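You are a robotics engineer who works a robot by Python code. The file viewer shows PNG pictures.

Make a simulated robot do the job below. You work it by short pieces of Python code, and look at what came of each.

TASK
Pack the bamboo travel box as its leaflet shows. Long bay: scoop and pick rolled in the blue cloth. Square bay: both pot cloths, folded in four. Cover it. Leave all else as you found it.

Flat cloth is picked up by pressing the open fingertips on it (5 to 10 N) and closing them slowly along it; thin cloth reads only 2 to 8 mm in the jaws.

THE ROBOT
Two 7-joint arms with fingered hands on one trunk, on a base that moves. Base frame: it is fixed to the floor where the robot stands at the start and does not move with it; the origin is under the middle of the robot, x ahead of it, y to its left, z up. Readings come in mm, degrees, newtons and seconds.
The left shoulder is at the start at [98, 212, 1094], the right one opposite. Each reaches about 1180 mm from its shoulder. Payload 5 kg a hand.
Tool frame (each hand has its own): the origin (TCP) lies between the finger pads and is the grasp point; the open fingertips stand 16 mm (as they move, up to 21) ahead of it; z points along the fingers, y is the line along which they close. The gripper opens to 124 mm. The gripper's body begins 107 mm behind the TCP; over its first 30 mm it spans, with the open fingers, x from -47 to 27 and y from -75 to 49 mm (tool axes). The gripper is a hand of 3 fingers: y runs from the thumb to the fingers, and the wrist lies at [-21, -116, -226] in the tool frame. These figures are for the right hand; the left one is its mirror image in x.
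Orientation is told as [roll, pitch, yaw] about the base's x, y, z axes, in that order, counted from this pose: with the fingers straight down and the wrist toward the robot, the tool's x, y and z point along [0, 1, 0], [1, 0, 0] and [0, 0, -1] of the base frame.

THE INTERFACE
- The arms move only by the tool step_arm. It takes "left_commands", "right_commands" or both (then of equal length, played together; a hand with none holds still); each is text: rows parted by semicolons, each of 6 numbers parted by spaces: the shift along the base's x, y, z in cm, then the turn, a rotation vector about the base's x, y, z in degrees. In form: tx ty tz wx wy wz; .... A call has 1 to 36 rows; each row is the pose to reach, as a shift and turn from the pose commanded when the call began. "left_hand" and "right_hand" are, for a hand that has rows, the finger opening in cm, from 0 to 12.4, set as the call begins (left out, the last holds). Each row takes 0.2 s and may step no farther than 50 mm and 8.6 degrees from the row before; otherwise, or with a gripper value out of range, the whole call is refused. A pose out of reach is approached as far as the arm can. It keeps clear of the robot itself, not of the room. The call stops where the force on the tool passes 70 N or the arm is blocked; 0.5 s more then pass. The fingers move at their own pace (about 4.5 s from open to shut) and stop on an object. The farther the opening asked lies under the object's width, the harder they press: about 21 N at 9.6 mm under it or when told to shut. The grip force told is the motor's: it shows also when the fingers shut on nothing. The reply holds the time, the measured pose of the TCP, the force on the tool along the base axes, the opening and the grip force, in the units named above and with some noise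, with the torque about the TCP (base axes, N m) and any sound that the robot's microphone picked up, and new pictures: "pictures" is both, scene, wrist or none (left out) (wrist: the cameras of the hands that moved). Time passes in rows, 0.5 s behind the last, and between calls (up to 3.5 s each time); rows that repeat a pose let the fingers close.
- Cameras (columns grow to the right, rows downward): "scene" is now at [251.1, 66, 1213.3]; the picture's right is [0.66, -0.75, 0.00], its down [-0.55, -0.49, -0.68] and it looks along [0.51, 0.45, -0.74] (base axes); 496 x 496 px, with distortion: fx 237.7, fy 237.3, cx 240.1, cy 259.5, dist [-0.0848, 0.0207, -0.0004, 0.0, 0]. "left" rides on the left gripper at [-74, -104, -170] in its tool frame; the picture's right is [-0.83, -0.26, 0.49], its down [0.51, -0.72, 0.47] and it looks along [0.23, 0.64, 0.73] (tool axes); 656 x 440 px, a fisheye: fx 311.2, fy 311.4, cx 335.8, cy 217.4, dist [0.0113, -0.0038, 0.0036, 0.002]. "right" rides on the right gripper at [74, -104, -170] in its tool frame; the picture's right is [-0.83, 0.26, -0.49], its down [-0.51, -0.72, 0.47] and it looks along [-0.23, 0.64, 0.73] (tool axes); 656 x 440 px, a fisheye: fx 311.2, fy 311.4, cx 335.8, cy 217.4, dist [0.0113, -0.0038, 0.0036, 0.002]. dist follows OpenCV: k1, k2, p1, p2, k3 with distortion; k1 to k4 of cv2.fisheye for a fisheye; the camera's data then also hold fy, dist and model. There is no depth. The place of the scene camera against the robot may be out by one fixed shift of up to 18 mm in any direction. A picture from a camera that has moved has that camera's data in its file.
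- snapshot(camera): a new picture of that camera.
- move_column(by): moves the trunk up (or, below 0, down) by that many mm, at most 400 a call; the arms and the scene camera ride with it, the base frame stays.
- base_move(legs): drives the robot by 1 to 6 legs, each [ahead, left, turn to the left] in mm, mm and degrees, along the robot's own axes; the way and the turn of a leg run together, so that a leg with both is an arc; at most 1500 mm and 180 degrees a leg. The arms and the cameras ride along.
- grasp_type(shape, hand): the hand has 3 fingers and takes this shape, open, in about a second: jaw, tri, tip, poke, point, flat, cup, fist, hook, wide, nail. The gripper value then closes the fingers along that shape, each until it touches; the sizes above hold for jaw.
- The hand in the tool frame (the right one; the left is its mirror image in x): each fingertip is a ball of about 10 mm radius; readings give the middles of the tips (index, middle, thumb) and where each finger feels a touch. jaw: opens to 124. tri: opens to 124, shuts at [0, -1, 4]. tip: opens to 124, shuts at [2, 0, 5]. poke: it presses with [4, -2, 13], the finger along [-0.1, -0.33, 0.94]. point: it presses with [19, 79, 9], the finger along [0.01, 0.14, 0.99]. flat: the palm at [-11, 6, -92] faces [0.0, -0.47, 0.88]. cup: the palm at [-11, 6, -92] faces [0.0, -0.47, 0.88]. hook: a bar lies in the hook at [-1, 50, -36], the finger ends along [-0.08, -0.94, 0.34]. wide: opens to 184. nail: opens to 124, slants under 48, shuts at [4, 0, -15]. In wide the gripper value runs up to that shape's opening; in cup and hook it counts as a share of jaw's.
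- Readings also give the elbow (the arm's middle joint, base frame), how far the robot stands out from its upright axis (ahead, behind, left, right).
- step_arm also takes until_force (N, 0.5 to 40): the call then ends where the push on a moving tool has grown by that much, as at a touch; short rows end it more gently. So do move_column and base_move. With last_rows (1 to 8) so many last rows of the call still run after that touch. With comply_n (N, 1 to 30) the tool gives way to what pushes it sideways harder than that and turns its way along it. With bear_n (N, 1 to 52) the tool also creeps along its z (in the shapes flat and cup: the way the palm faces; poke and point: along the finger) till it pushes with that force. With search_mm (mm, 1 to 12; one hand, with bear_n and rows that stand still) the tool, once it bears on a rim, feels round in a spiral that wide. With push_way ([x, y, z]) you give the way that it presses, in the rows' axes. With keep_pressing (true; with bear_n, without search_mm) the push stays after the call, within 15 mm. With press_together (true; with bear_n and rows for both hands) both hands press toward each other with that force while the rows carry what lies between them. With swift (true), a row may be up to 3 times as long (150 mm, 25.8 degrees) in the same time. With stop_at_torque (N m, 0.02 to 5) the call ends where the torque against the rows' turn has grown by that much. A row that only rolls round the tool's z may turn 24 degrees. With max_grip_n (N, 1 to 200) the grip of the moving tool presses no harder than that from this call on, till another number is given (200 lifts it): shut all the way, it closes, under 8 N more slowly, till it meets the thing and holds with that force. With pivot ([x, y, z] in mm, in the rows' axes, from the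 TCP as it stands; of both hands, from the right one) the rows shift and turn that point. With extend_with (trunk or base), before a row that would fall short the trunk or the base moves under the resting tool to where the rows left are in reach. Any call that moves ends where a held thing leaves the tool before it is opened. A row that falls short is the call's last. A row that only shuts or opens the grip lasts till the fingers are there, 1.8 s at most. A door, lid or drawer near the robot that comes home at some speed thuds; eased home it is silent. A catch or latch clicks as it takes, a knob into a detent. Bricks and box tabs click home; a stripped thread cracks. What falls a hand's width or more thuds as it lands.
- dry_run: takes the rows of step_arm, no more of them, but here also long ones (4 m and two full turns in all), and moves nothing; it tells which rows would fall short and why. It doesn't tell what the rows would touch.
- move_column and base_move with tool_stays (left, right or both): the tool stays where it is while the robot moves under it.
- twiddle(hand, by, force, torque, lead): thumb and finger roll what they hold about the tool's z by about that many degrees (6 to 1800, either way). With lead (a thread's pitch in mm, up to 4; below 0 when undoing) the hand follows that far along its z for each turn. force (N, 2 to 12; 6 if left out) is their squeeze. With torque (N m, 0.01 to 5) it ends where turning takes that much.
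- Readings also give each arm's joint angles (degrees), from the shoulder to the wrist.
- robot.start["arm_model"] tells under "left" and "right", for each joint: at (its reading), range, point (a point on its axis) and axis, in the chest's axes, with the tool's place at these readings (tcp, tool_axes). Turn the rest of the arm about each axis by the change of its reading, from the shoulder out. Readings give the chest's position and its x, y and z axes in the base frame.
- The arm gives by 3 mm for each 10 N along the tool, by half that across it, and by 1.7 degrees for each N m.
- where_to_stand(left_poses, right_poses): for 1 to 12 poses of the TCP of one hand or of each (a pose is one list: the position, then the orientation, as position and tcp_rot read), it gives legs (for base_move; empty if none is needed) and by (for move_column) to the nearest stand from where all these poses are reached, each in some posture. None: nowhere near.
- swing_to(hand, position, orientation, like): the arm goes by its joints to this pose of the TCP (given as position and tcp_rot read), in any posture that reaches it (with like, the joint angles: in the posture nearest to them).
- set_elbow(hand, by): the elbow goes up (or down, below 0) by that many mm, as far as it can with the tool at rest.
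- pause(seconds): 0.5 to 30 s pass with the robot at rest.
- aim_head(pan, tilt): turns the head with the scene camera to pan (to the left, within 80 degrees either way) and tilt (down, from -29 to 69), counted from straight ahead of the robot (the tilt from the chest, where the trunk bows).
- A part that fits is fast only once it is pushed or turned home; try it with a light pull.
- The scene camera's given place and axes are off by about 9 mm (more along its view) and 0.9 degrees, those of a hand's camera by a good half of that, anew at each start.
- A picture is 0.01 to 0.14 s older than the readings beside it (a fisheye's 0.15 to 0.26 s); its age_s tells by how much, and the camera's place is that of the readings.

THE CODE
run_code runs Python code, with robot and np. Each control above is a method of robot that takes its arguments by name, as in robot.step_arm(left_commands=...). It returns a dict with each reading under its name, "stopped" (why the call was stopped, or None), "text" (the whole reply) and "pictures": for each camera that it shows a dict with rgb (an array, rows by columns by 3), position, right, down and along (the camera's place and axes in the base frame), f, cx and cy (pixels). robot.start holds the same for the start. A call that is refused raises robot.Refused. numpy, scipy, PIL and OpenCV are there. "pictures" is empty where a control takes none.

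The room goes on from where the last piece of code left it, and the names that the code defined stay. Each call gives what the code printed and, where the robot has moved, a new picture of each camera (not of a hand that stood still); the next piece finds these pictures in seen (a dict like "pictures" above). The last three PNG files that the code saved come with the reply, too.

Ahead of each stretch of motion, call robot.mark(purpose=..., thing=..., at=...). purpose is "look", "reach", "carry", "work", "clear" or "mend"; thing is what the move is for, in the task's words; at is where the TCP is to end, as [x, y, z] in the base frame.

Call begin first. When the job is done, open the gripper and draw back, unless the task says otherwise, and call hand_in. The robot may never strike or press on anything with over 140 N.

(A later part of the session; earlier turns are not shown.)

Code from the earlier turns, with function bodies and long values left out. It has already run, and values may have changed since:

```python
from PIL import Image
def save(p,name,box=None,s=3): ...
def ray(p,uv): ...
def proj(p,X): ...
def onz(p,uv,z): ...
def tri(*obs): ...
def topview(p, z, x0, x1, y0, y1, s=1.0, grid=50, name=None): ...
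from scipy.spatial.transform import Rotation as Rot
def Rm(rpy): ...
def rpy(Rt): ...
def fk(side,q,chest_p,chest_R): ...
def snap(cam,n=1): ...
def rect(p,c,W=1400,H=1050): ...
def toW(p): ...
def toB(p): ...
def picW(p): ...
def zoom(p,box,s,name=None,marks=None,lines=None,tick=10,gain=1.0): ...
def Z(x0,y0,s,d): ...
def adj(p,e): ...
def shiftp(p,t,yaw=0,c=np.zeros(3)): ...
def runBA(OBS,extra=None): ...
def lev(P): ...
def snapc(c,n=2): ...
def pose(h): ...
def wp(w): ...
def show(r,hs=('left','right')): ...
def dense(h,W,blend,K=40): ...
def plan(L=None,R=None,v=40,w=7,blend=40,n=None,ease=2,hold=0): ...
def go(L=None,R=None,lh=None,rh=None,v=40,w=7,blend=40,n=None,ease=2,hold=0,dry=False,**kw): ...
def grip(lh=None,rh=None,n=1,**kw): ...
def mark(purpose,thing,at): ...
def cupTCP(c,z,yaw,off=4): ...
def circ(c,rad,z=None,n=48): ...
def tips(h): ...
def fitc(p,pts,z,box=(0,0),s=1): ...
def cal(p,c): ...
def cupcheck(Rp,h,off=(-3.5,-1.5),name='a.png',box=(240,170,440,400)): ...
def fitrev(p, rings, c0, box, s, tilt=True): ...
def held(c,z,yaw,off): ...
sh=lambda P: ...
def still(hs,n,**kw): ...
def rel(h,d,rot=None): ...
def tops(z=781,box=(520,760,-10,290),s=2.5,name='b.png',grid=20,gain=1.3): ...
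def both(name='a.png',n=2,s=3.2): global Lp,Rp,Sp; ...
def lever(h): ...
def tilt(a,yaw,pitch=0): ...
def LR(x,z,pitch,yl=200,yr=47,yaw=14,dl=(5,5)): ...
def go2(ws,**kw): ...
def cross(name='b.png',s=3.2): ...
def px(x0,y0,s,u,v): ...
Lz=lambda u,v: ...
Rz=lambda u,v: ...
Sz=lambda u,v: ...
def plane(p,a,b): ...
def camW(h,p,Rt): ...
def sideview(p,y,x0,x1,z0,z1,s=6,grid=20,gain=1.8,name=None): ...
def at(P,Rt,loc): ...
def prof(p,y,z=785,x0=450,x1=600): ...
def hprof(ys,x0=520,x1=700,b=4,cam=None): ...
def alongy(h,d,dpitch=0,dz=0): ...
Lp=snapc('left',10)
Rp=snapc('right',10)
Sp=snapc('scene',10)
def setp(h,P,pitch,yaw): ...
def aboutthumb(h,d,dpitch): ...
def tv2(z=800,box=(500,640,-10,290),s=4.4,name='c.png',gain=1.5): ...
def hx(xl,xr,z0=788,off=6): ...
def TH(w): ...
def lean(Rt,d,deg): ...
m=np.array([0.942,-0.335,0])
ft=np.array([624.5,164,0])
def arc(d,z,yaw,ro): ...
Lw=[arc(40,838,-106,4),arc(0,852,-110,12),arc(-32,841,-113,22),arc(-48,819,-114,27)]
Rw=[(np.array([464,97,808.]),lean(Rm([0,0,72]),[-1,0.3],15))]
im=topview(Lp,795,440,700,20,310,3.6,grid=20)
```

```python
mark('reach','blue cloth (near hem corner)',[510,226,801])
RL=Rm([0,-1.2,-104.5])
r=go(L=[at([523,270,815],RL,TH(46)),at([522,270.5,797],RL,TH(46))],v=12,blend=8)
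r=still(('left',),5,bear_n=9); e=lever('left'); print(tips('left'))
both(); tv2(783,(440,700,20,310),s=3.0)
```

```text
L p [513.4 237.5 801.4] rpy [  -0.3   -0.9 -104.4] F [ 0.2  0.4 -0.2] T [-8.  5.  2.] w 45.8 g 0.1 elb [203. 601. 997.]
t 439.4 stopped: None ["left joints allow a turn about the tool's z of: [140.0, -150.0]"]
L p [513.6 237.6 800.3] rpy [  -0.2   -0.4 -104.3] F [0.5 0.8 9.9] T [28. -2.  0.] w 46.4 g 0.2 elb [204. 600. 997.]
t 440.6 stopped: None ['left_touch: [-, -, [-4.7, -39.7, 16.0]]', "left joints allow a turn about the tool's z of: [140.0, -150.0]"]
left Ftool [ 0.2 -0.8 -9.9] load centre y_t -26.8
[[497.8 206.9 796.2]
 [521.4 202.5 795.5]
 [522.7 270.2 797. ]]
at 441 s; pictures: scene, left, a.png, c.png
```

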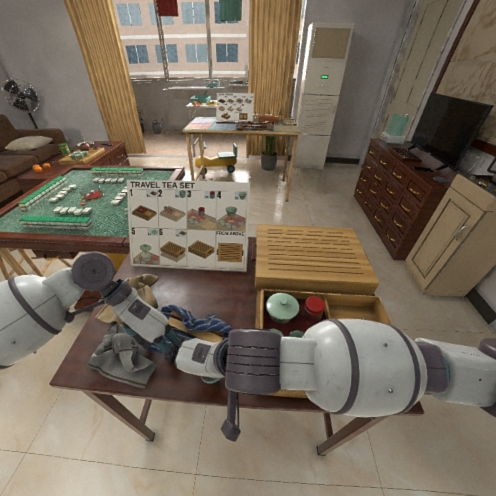

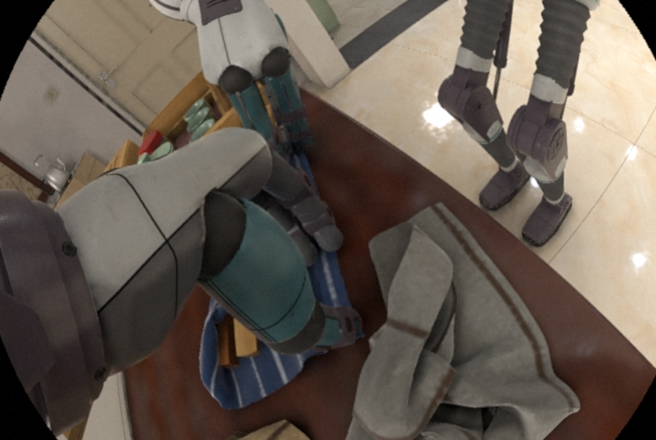

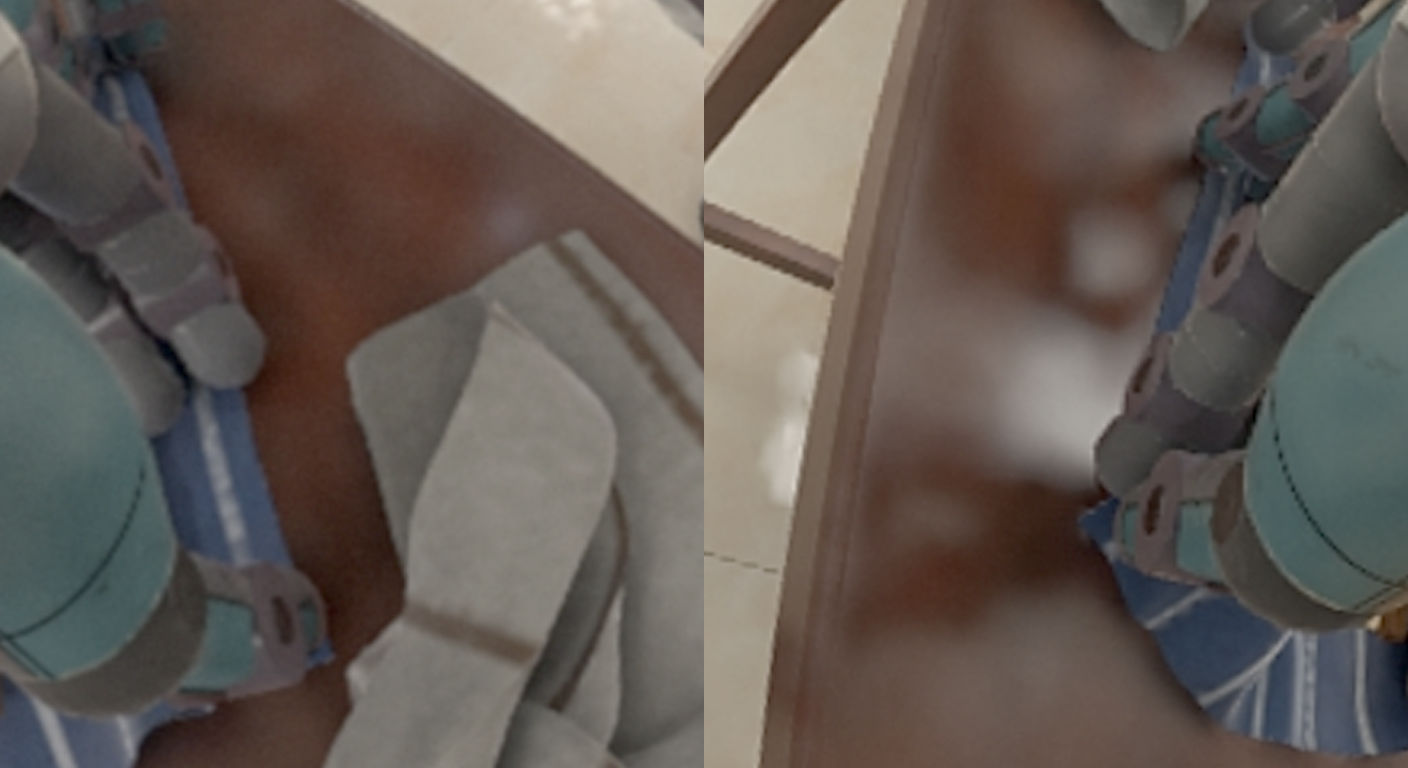

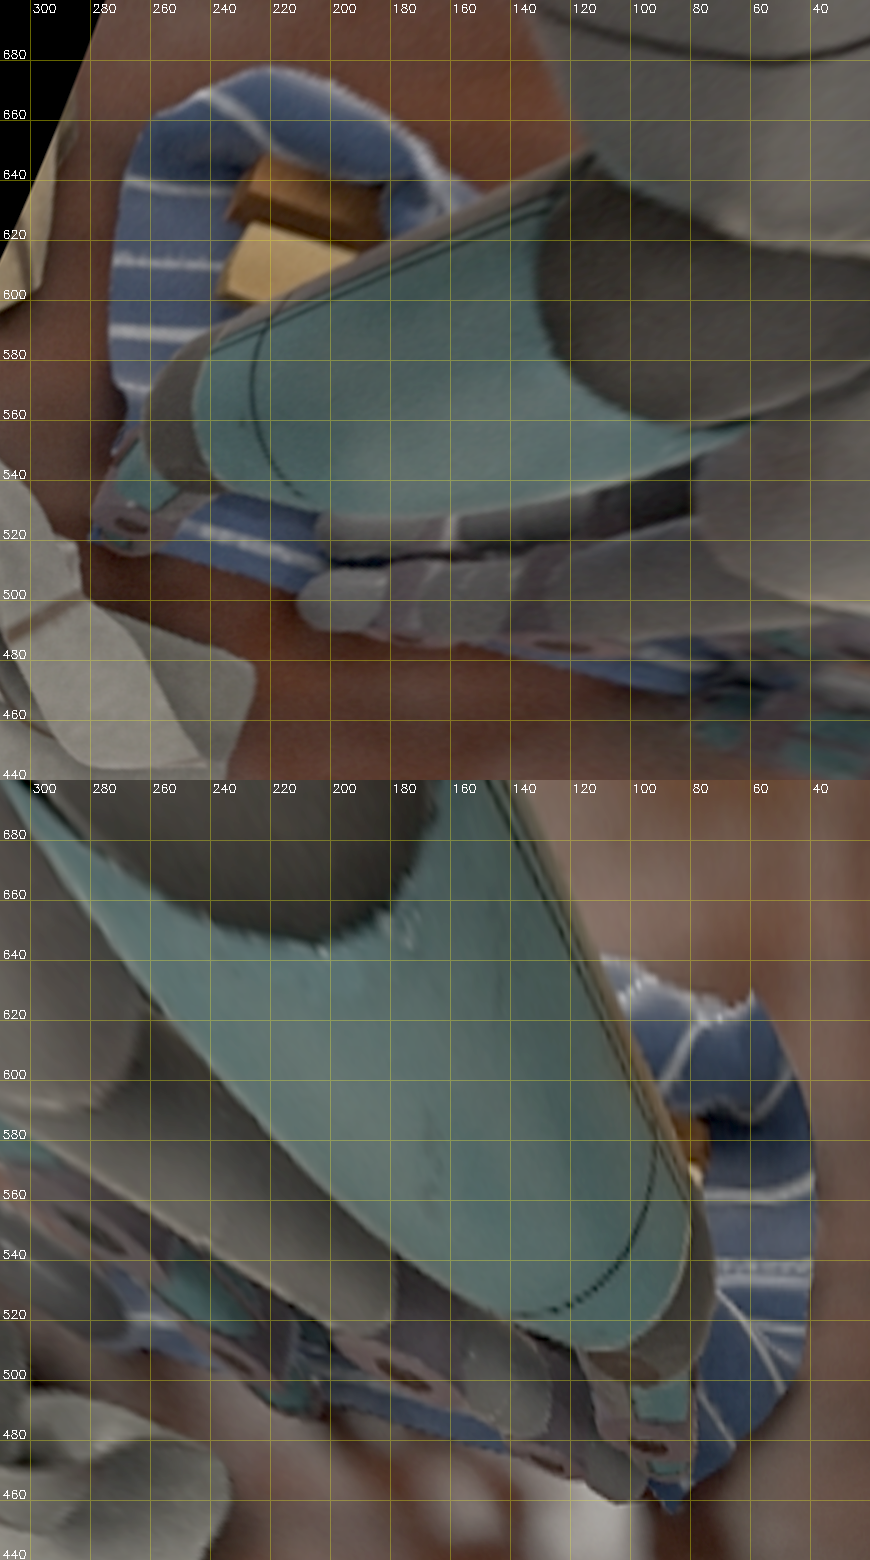

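```python
r=go(L=[alongy('left',12,0)],n=9,ease=0.5,hold=3,bear_n=9,lh=0,max_grip_n=16)
mark('work','blue cloth (roll scoop and pick)',[540,80,905])
m=np.array([0.963,-0.27,0]); fL=np.array([581,210,0.]); fR=np.array([538,80,0.])
def aL(d,z,ro,pt=-6): return (fL+d*m+[0,0,z],lean(Rm([0,pt,-105]),m,ro))
def aR(d,z,ro,pt=-6): return (fR+d*m+[0,0,z],lean(Rm([0,pt,74]),m,ro))
r=go(L=[rel('left',[0,0,18]),aL(-68,860,0,-4),aL(-35,896,5),aL(-4,908,10)],R=[rel('right',[2,0,8]),aR(-64,853,-6,-4),aR(-33,889,2),aR(-4,901,10)],v=[6,12,12,10],blend=20,hold=1)
both(); Image.fromarray(np.hstack([zoom(Lp,(180,200,480,440),2.4,tick=0,gain=1.5),zoom(Rp,(200,200,500,440),2.4,tick=0,gain=1.5)])).save('a.png')
```

```text
L p [510.6 227.3 801.2] rpy [  -0.3   -0.5 -104.3] F [0.4 3.3 7. ] T [ 2. 11. -1.] w 0.0 g 15.8 elb [206. 597. 993.]
t 443.5 stopped: None ["left joints allow a turn about the tool's z of: [150.0, -150.0]"]
L p [577.4 210.  904.9] rpy [  -9.6   -6.5 -104.4] F [ 0.1  0.4 -0.7] T [-13.   6.   3.] w 0.0 g 3.1 elb [302. 552. 997.]
R p [534.4  81.  900.8] rpy [ 9.9 -6.2 73.1] F [ 0.4  0.5 -0.1] T [-8.  4.  7.] w 0.0 g 15.8 elb [ 416. -488. 1057.]
t 447.4 stopped: None ["left joints allow a turn about the tool's z of: [130.0, -210.0]", "right joints allow a turn about the tool's z of: [150.0, -190.0]"]
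at 449 s; pictures: scene, right, left, a.png
```

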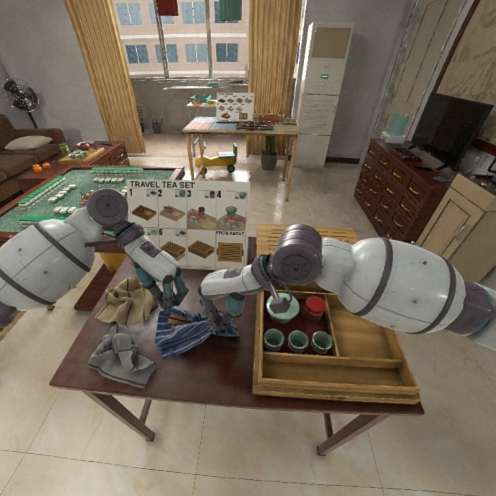

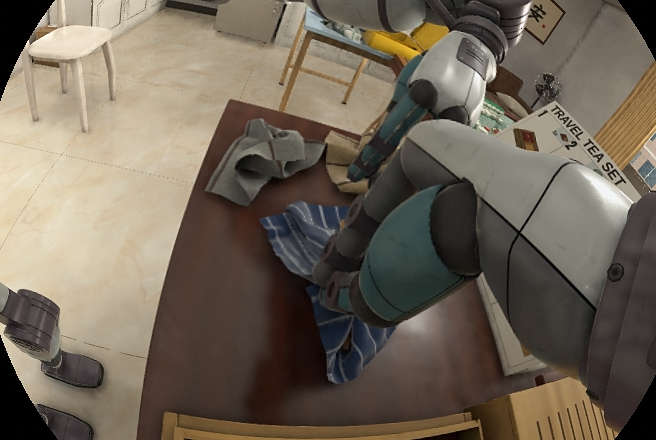

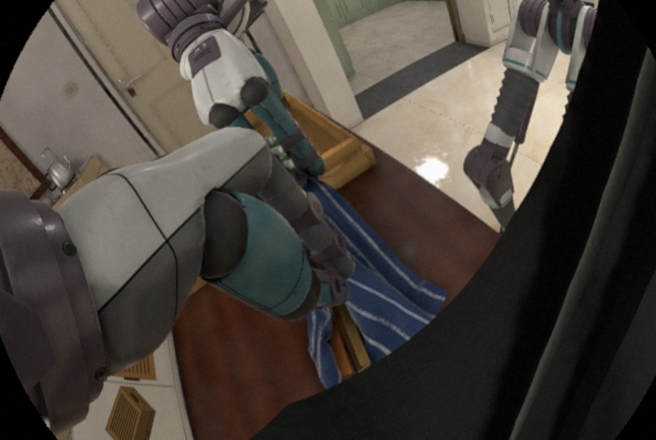

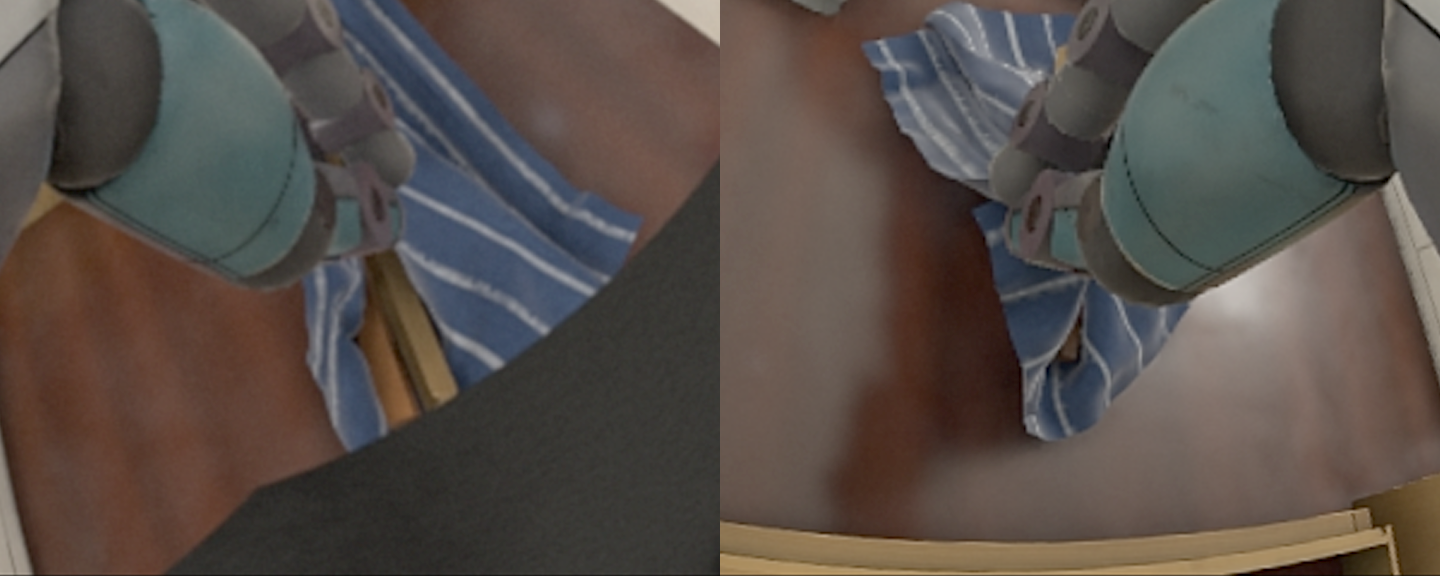

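```python
tv2(785,(440,700,20,310),s=3.0)
topview(Sp,788,440,720,0,340,3.4,grid=20,name='b.png')
Image.fromarray(zoom(Sp,(140,280,260,380),10,tick=0,gain=1.5)).save('a.png')
```

```text
at 449 s; pictures: c.png, b.png, a.png
```

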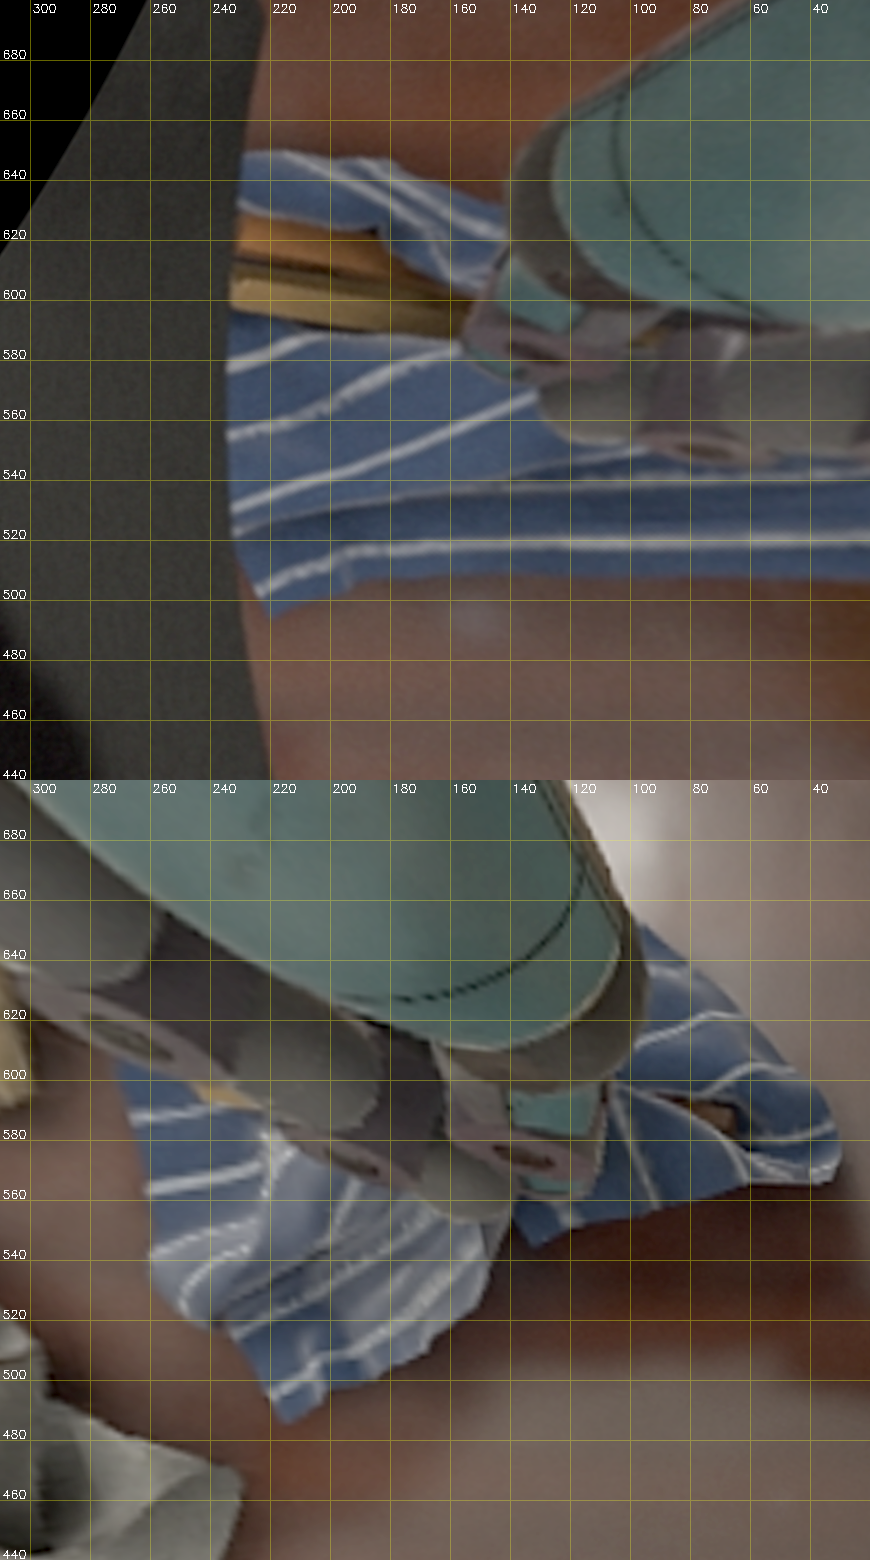

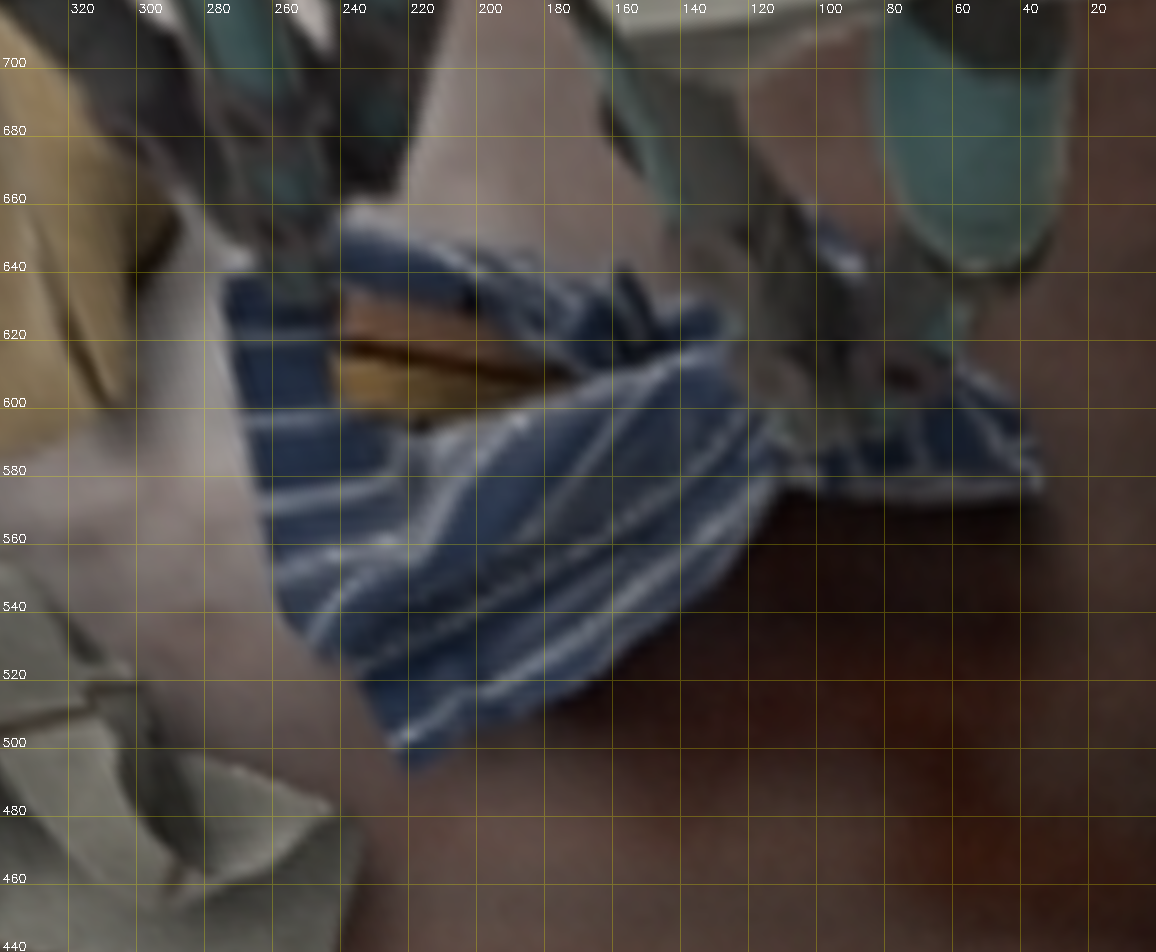

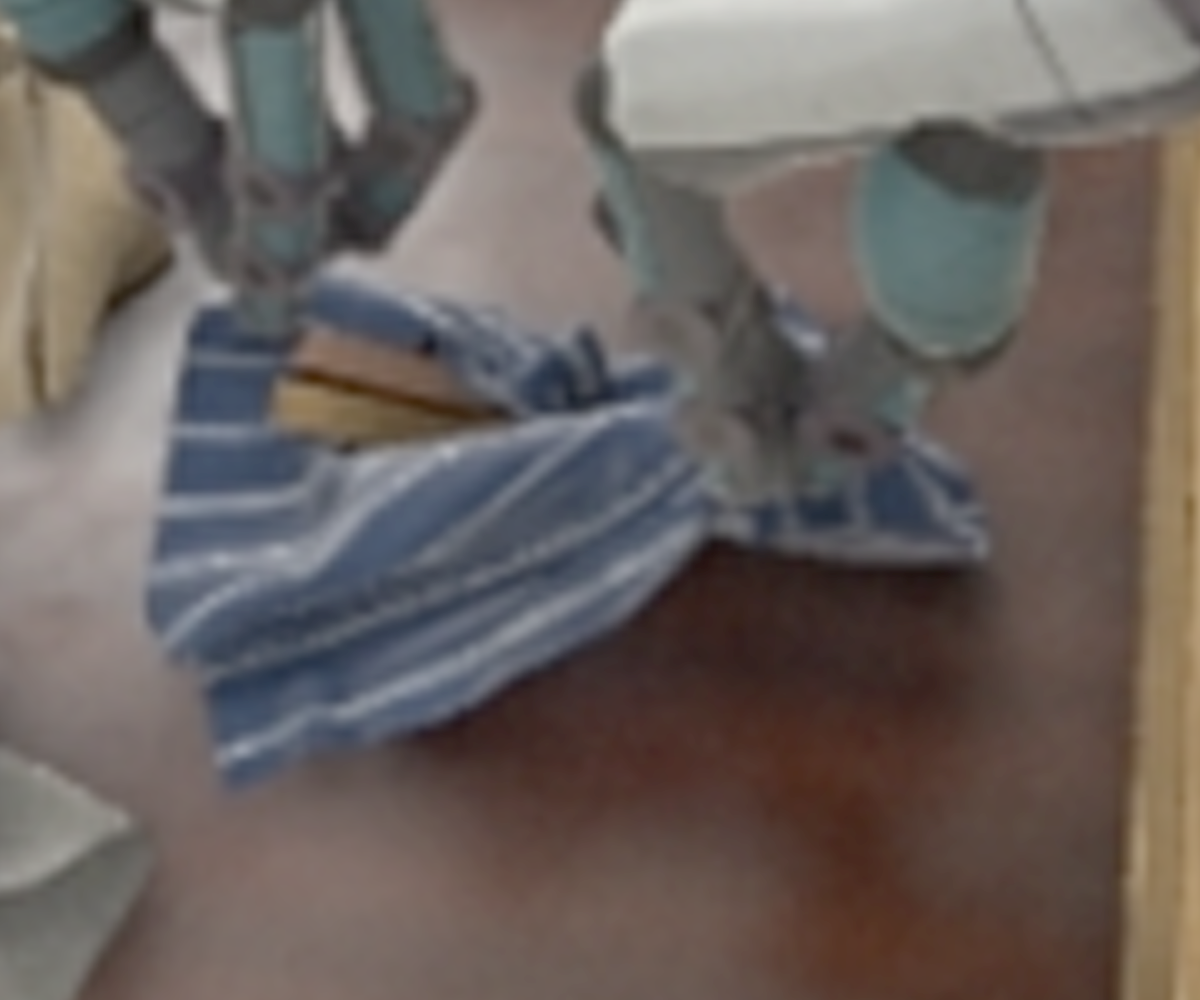

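```python
mark('mend','blue cloth (near hem corner)',[505,183,830])
Rw=[(np.array([505,68,868.]),Rm([0,-8,78])),(np.array([484,52,822.]),Rm([0,-10,86]))]
Lw=[at([545,232,880],Rm([0,-4,-97]),TH(44)),at([510,216,828],Rm([0,-1.2,-90]),TH(44))]
go(L=Lw,R=Rw,v=14,blend=25,dry=True)
r=go(L=Lw,R=Rw,v=14,blend=25,lh=44,hold=1)
both(); tv2(783,(440,700,20,310),s=3.0)
topview(Sp,785,440,720,0,340,3.4,grid=20,name='b.png');
```

```text
DRY [10, 10] every row is in reach
left fingertips at the last pose, as now bent (base frame): [[900.0, 783.0, 827.0], [906.0, 760.0, 828.0], [916.0, 776.0, 828.0]]
right fingertips at the last pose, as now bent (base frame): [[774.0, 782.0, 818.0], [781.0, 759.0, 819.0], [765.0, 770.0, 817.0]]
L p [509.7 183.2 831.5] rpy [ -0.2  -1.1 -89.7] F [ 0.1  0.5 -0.5] T [-13.   3.   1.] w 43.2 g 0.1 elb [204. 595. 989.]
R p [484.   51.8 821.8] rpy [ 0.1 -9.8 85.7] F [0.9 0.7 0. ] T [-11.  11.  12.] w 0.0 g 15.8 elb [ 368. -526. 1036.]
t 451.8 stopped: None ["left joints allow a turn about the tool's z of: [170.0, -120.0]", "right joints allow a turn about the tool's z of: [100.0, -200.0]"]
at 452 s; pictures: scene, right, left, a.png, c.png, b.png
```

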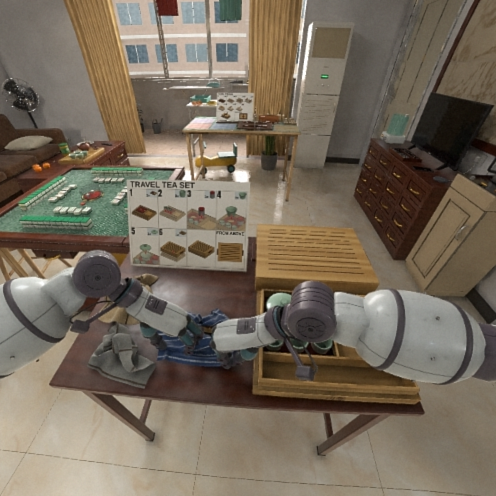

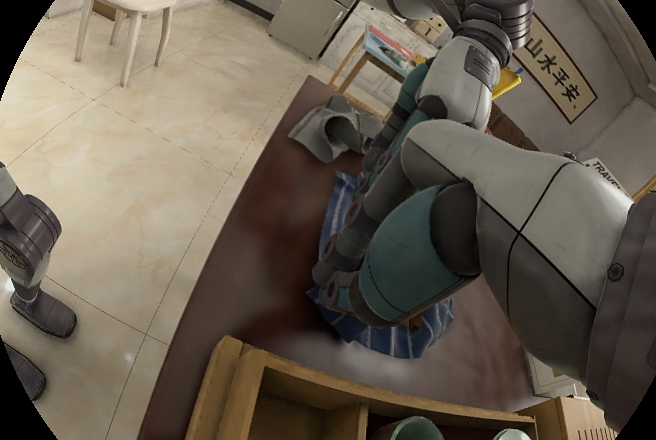

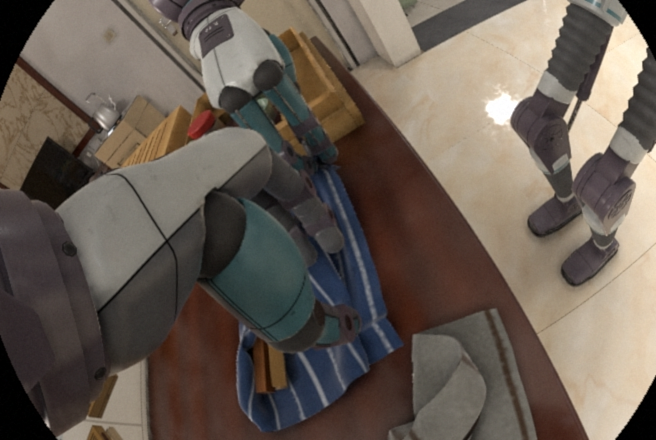

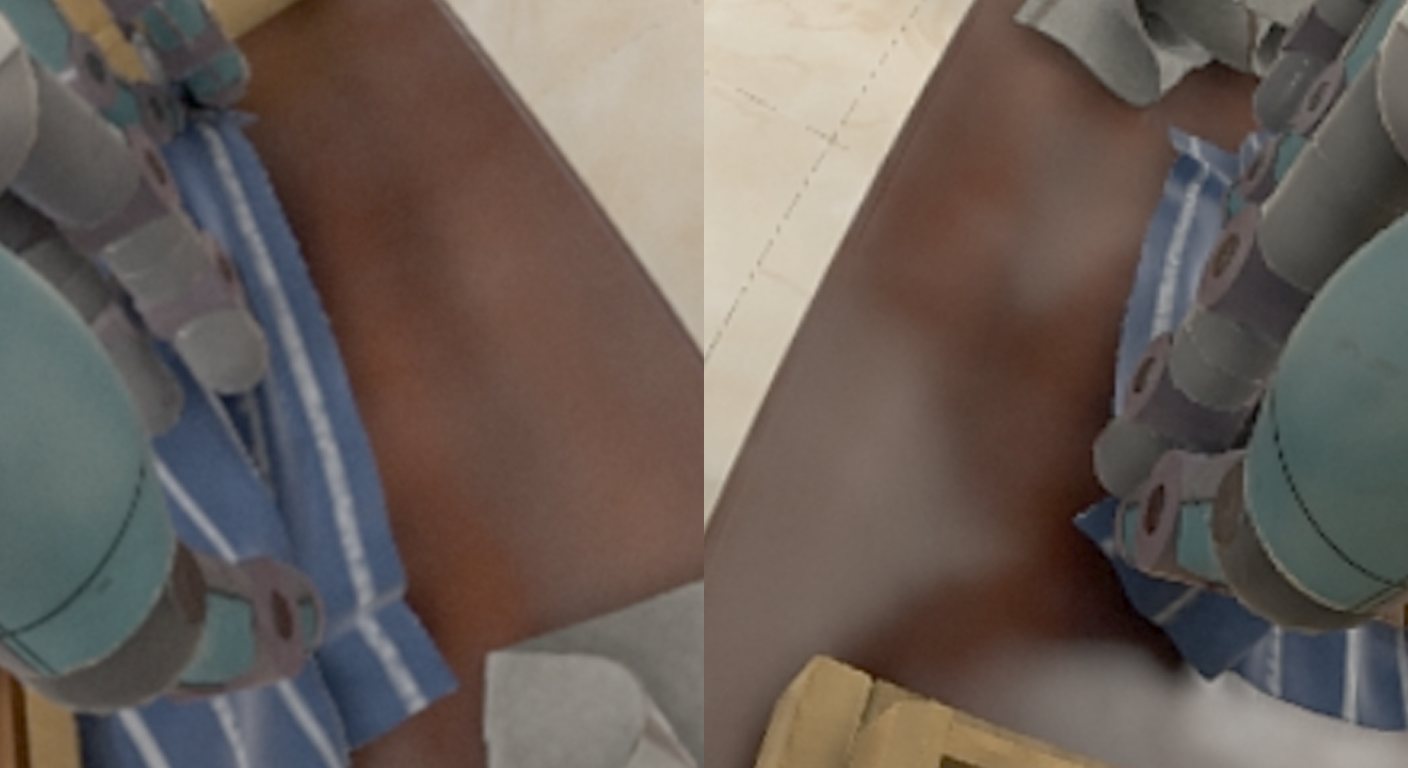

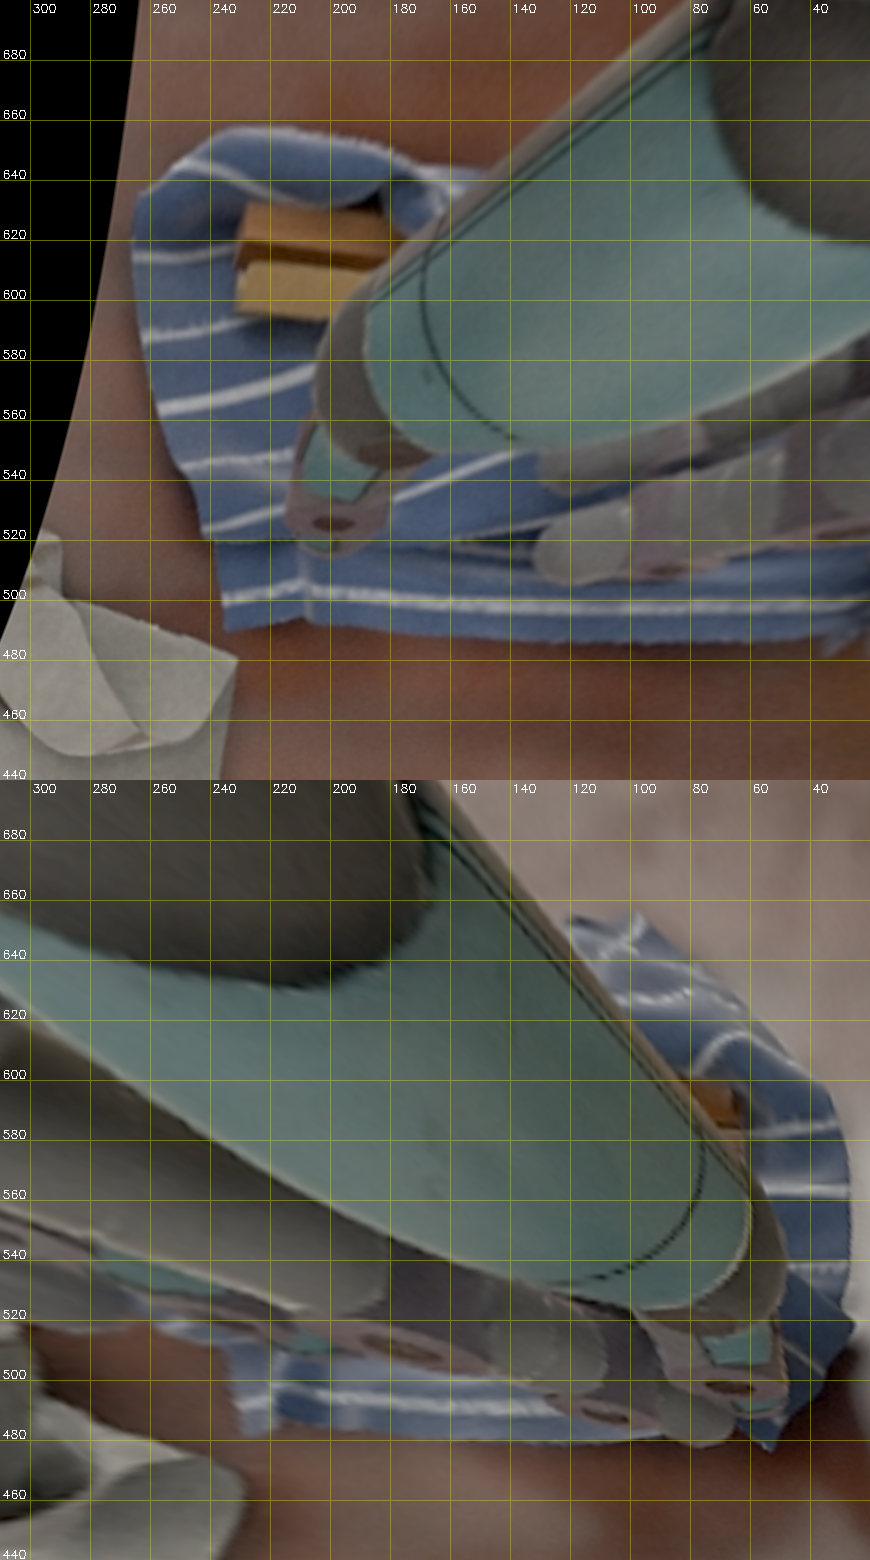

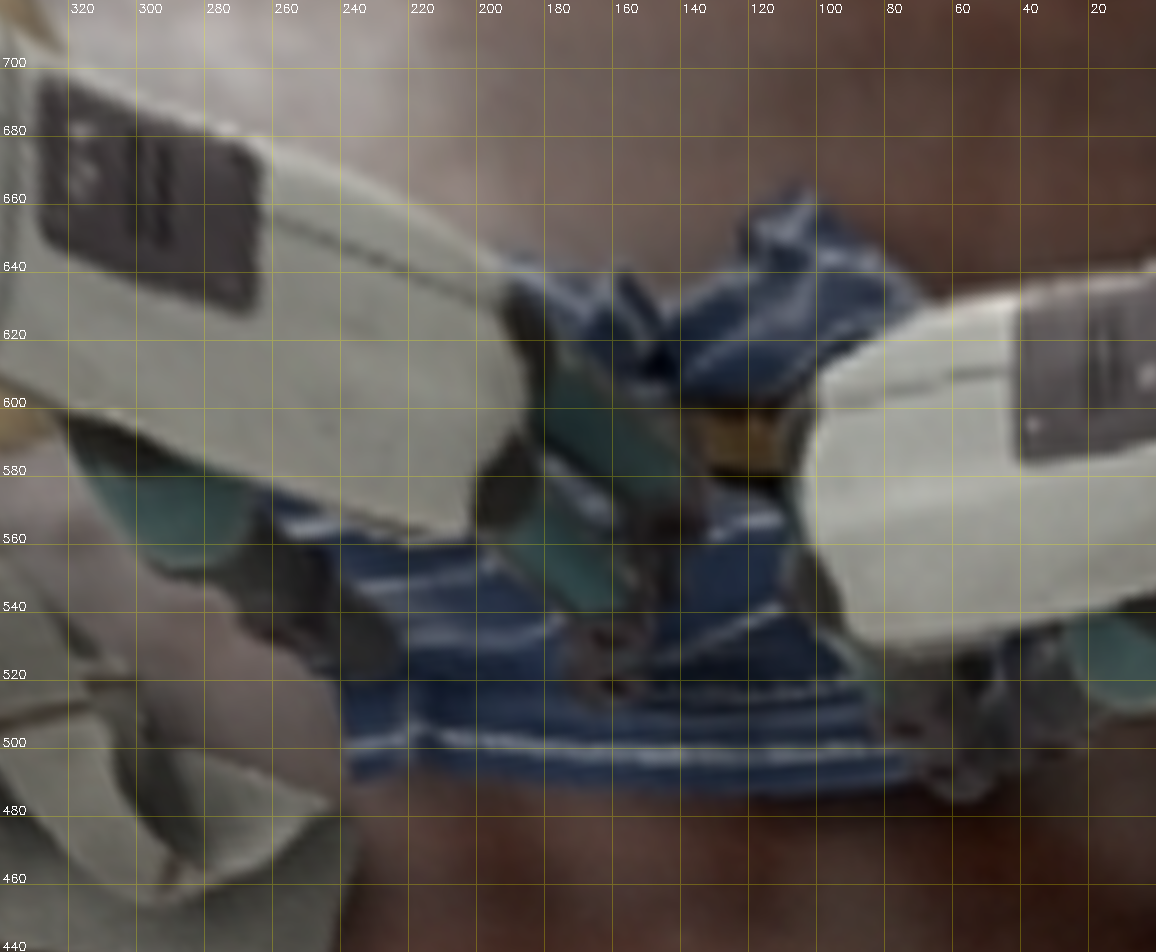

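```python
RL=Rm([0,-1.0,-95])
r=go(L=[at([503,225,812],RL,TH(44)),at([502.5,225,797],RL,TH(44))],R=[(np.array([486,58,816.]),Rm([0,-12,86])),(np.array([487,64,811.]),Rm([0,-12,86]))],v=10,blend=8)
r=still(('left',),5,bear_n=9); e=lever('left'); print(tips('left'))
dp=0.5 if e<-28 else 0
r=go(L=[alongy('left',13,dp)],n=9,ease=0.5,hold=3,bear_n=9,lh=0,max_grip_n=16)
r=go(L=[rel('left',[2,-3,20])],v=4,ease=1,hold=1); print(tips('left'))
both()
```

```text
L p [500.1 191.7 801.4] rpy [ -0.2  -0.7 -94.9] F [ 0.2  0.7 -0.1] T [-13.   6.   0.] w 43.2 g 0.0 elb [197. 594. 985.]
R p [487.3  64.1 810.6] rpy [  0.  -11.9  85.9] F [ 0.5  0.7 -0.2] T [-9.  7.  8.] w 0.0 g 16.5 elb [ 367. -520. 1025.]
t 453.4 stopped: None ["left joints allow a turn about the tool's z of: [160.0, -190.0]", "right joints allow a turn about the tool's z of: [110.0, -240.0]"]
L p [500.1 191.7 799.9] rpy [ -0.1  -0.3 -94.9] F [0.6 1.3 8.5] T [14.  5. -3.] w 44.9 g 0.0 elb [198. 594. 984.]
t 454.6 stopped: None ['left_touch: [-, -, [-4.6, -37.7, 16.7]]', "left joints allow a turn about the tool's z of: [160.0, -190.0]"]
left Ftool [ 0.5 -1.3 -8.5] load centre y_t -14.0
[[489.6 160.5 795.6]
 [513.8 158.1 794.8]
 [503.  223.6 796.8]]
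L p [499.  180.4 800.9] rpy [ -0.1  -0.3 -94.8] F [-0.   3.8  9.3] T [ 6. 12. -1.] w 0.0 g 16.0 elb [203. 588. 978.]
t 457.6 stopped: None ['left_touch: [-, -, [-4.1, -18.3, 17.2]]', "left joints allow a turn about the tool's z of: [170.0, -190.0]"]
L p [501.4 175.8 817.1] rpy [ -0.1  -0.7 -94.8] F [ 0.2  0.4 -0.4] T [-9.  4.  1.] w 0.0 g 15.6 elb [209. 588. 980.]
t 459.3 stopped: None ["left joints allow a turn about the tool's z of: [170.0, -130.0]"]
[[491.  175.1 812.8]
 [516.1 173.  812.2]
 [503.2 187.8 812.1]]
at 459 s; pictures: scene, right, left, a.png
```

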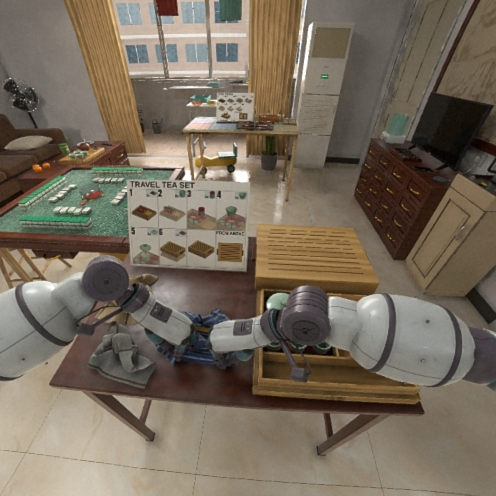

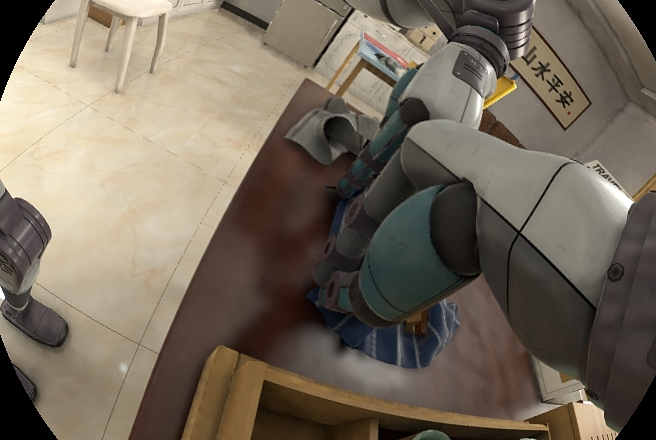

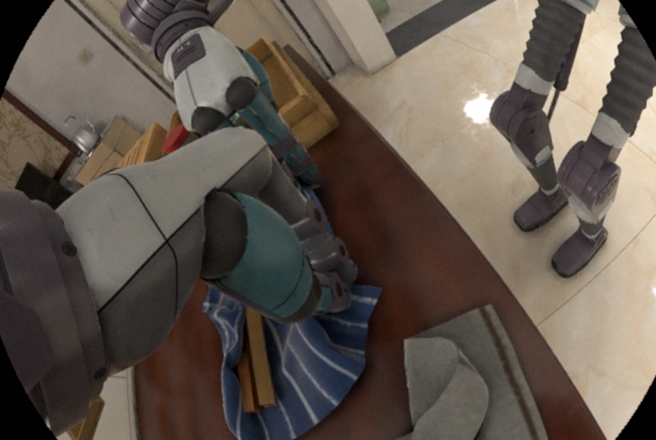

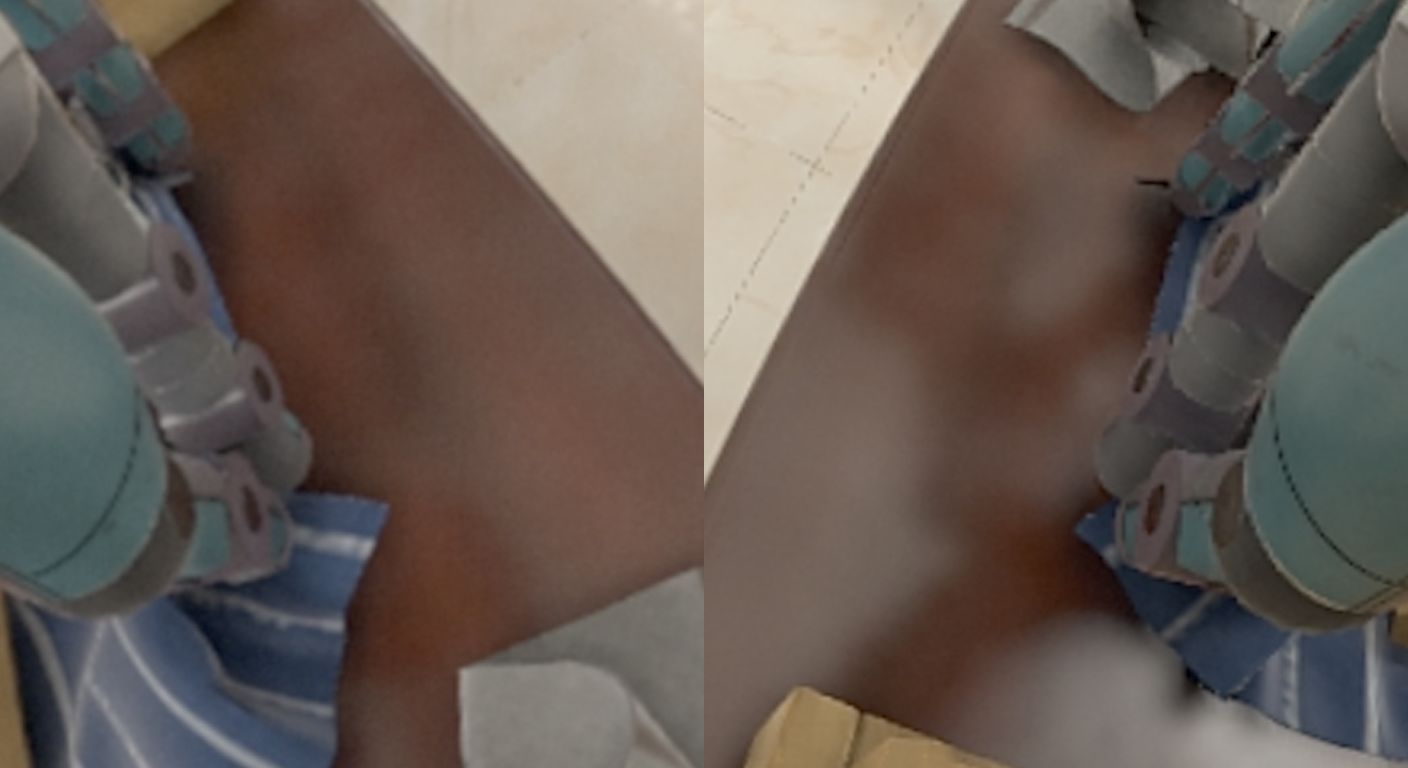

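```python
mark('work','blue cloth (roll scoop and pick)',[565,88,885])
m=np.array([0.991,-0.13,0]); fL=np.array([590,197,0.]); fR=np.array([570,87,0.])
def aL(d,z,ro,pt=-6,dy=0): return (fL+d*m+[0,dy,z],lean(Rm([0,pt,-97]),m,ro))
def aR(d,z,ro,pt=-10,dy=0): return (fR+d*m+[0,dy,z],lean(Rm([0,pt,83]),m,ro))
r=go(L=[aL(-72,850,0,-3,-15),aL(-40,880,4,-6,-6),aL(-12,890,8)],R=[aR(-70,845,0,-11,-16),aR(-40,878,4,-10,-6),aR(-12,890,8)],v=10,blend=20,hold=1)
both(); Image.fromarray(np.hstack([zoom(Lp,(180,200,480,440),2.4,tick=0,gain=1.5),zoom(Rp,(200,200,500,440),2.4,tick=0,gain=1.5)])).save('a.png')
Image.fromarray(zoom(Sp,(140,280,260,380),8,tick=0,gain=1.5)).save('b.png')
```

```text
L p [578.  198.6 890.2] rpy [ -7.9  -6.1 -96.5] F [ 0.1  0.8 -0.8] T [-20.   4.   6.] w 0.0 g 16.3 elb [281. 559. 990.]
R p [557.7  89.3 890.2] rpy [  8.1 -10.2  81.8] F [ 0.3  0.5 -0.4] T [-5.  3.  4.] w 0.0 g 15.9 elb [ 422. -479. 1057.]
t 462.7 stopped: None ["left joints allow a turn about the tool's z of: [140.0, -200.0]", "right joints allow a turn about the tool's z of: [160.0, -170.0]"]
at 463 s; pictures: scene, right, left, a.png, b.png
```

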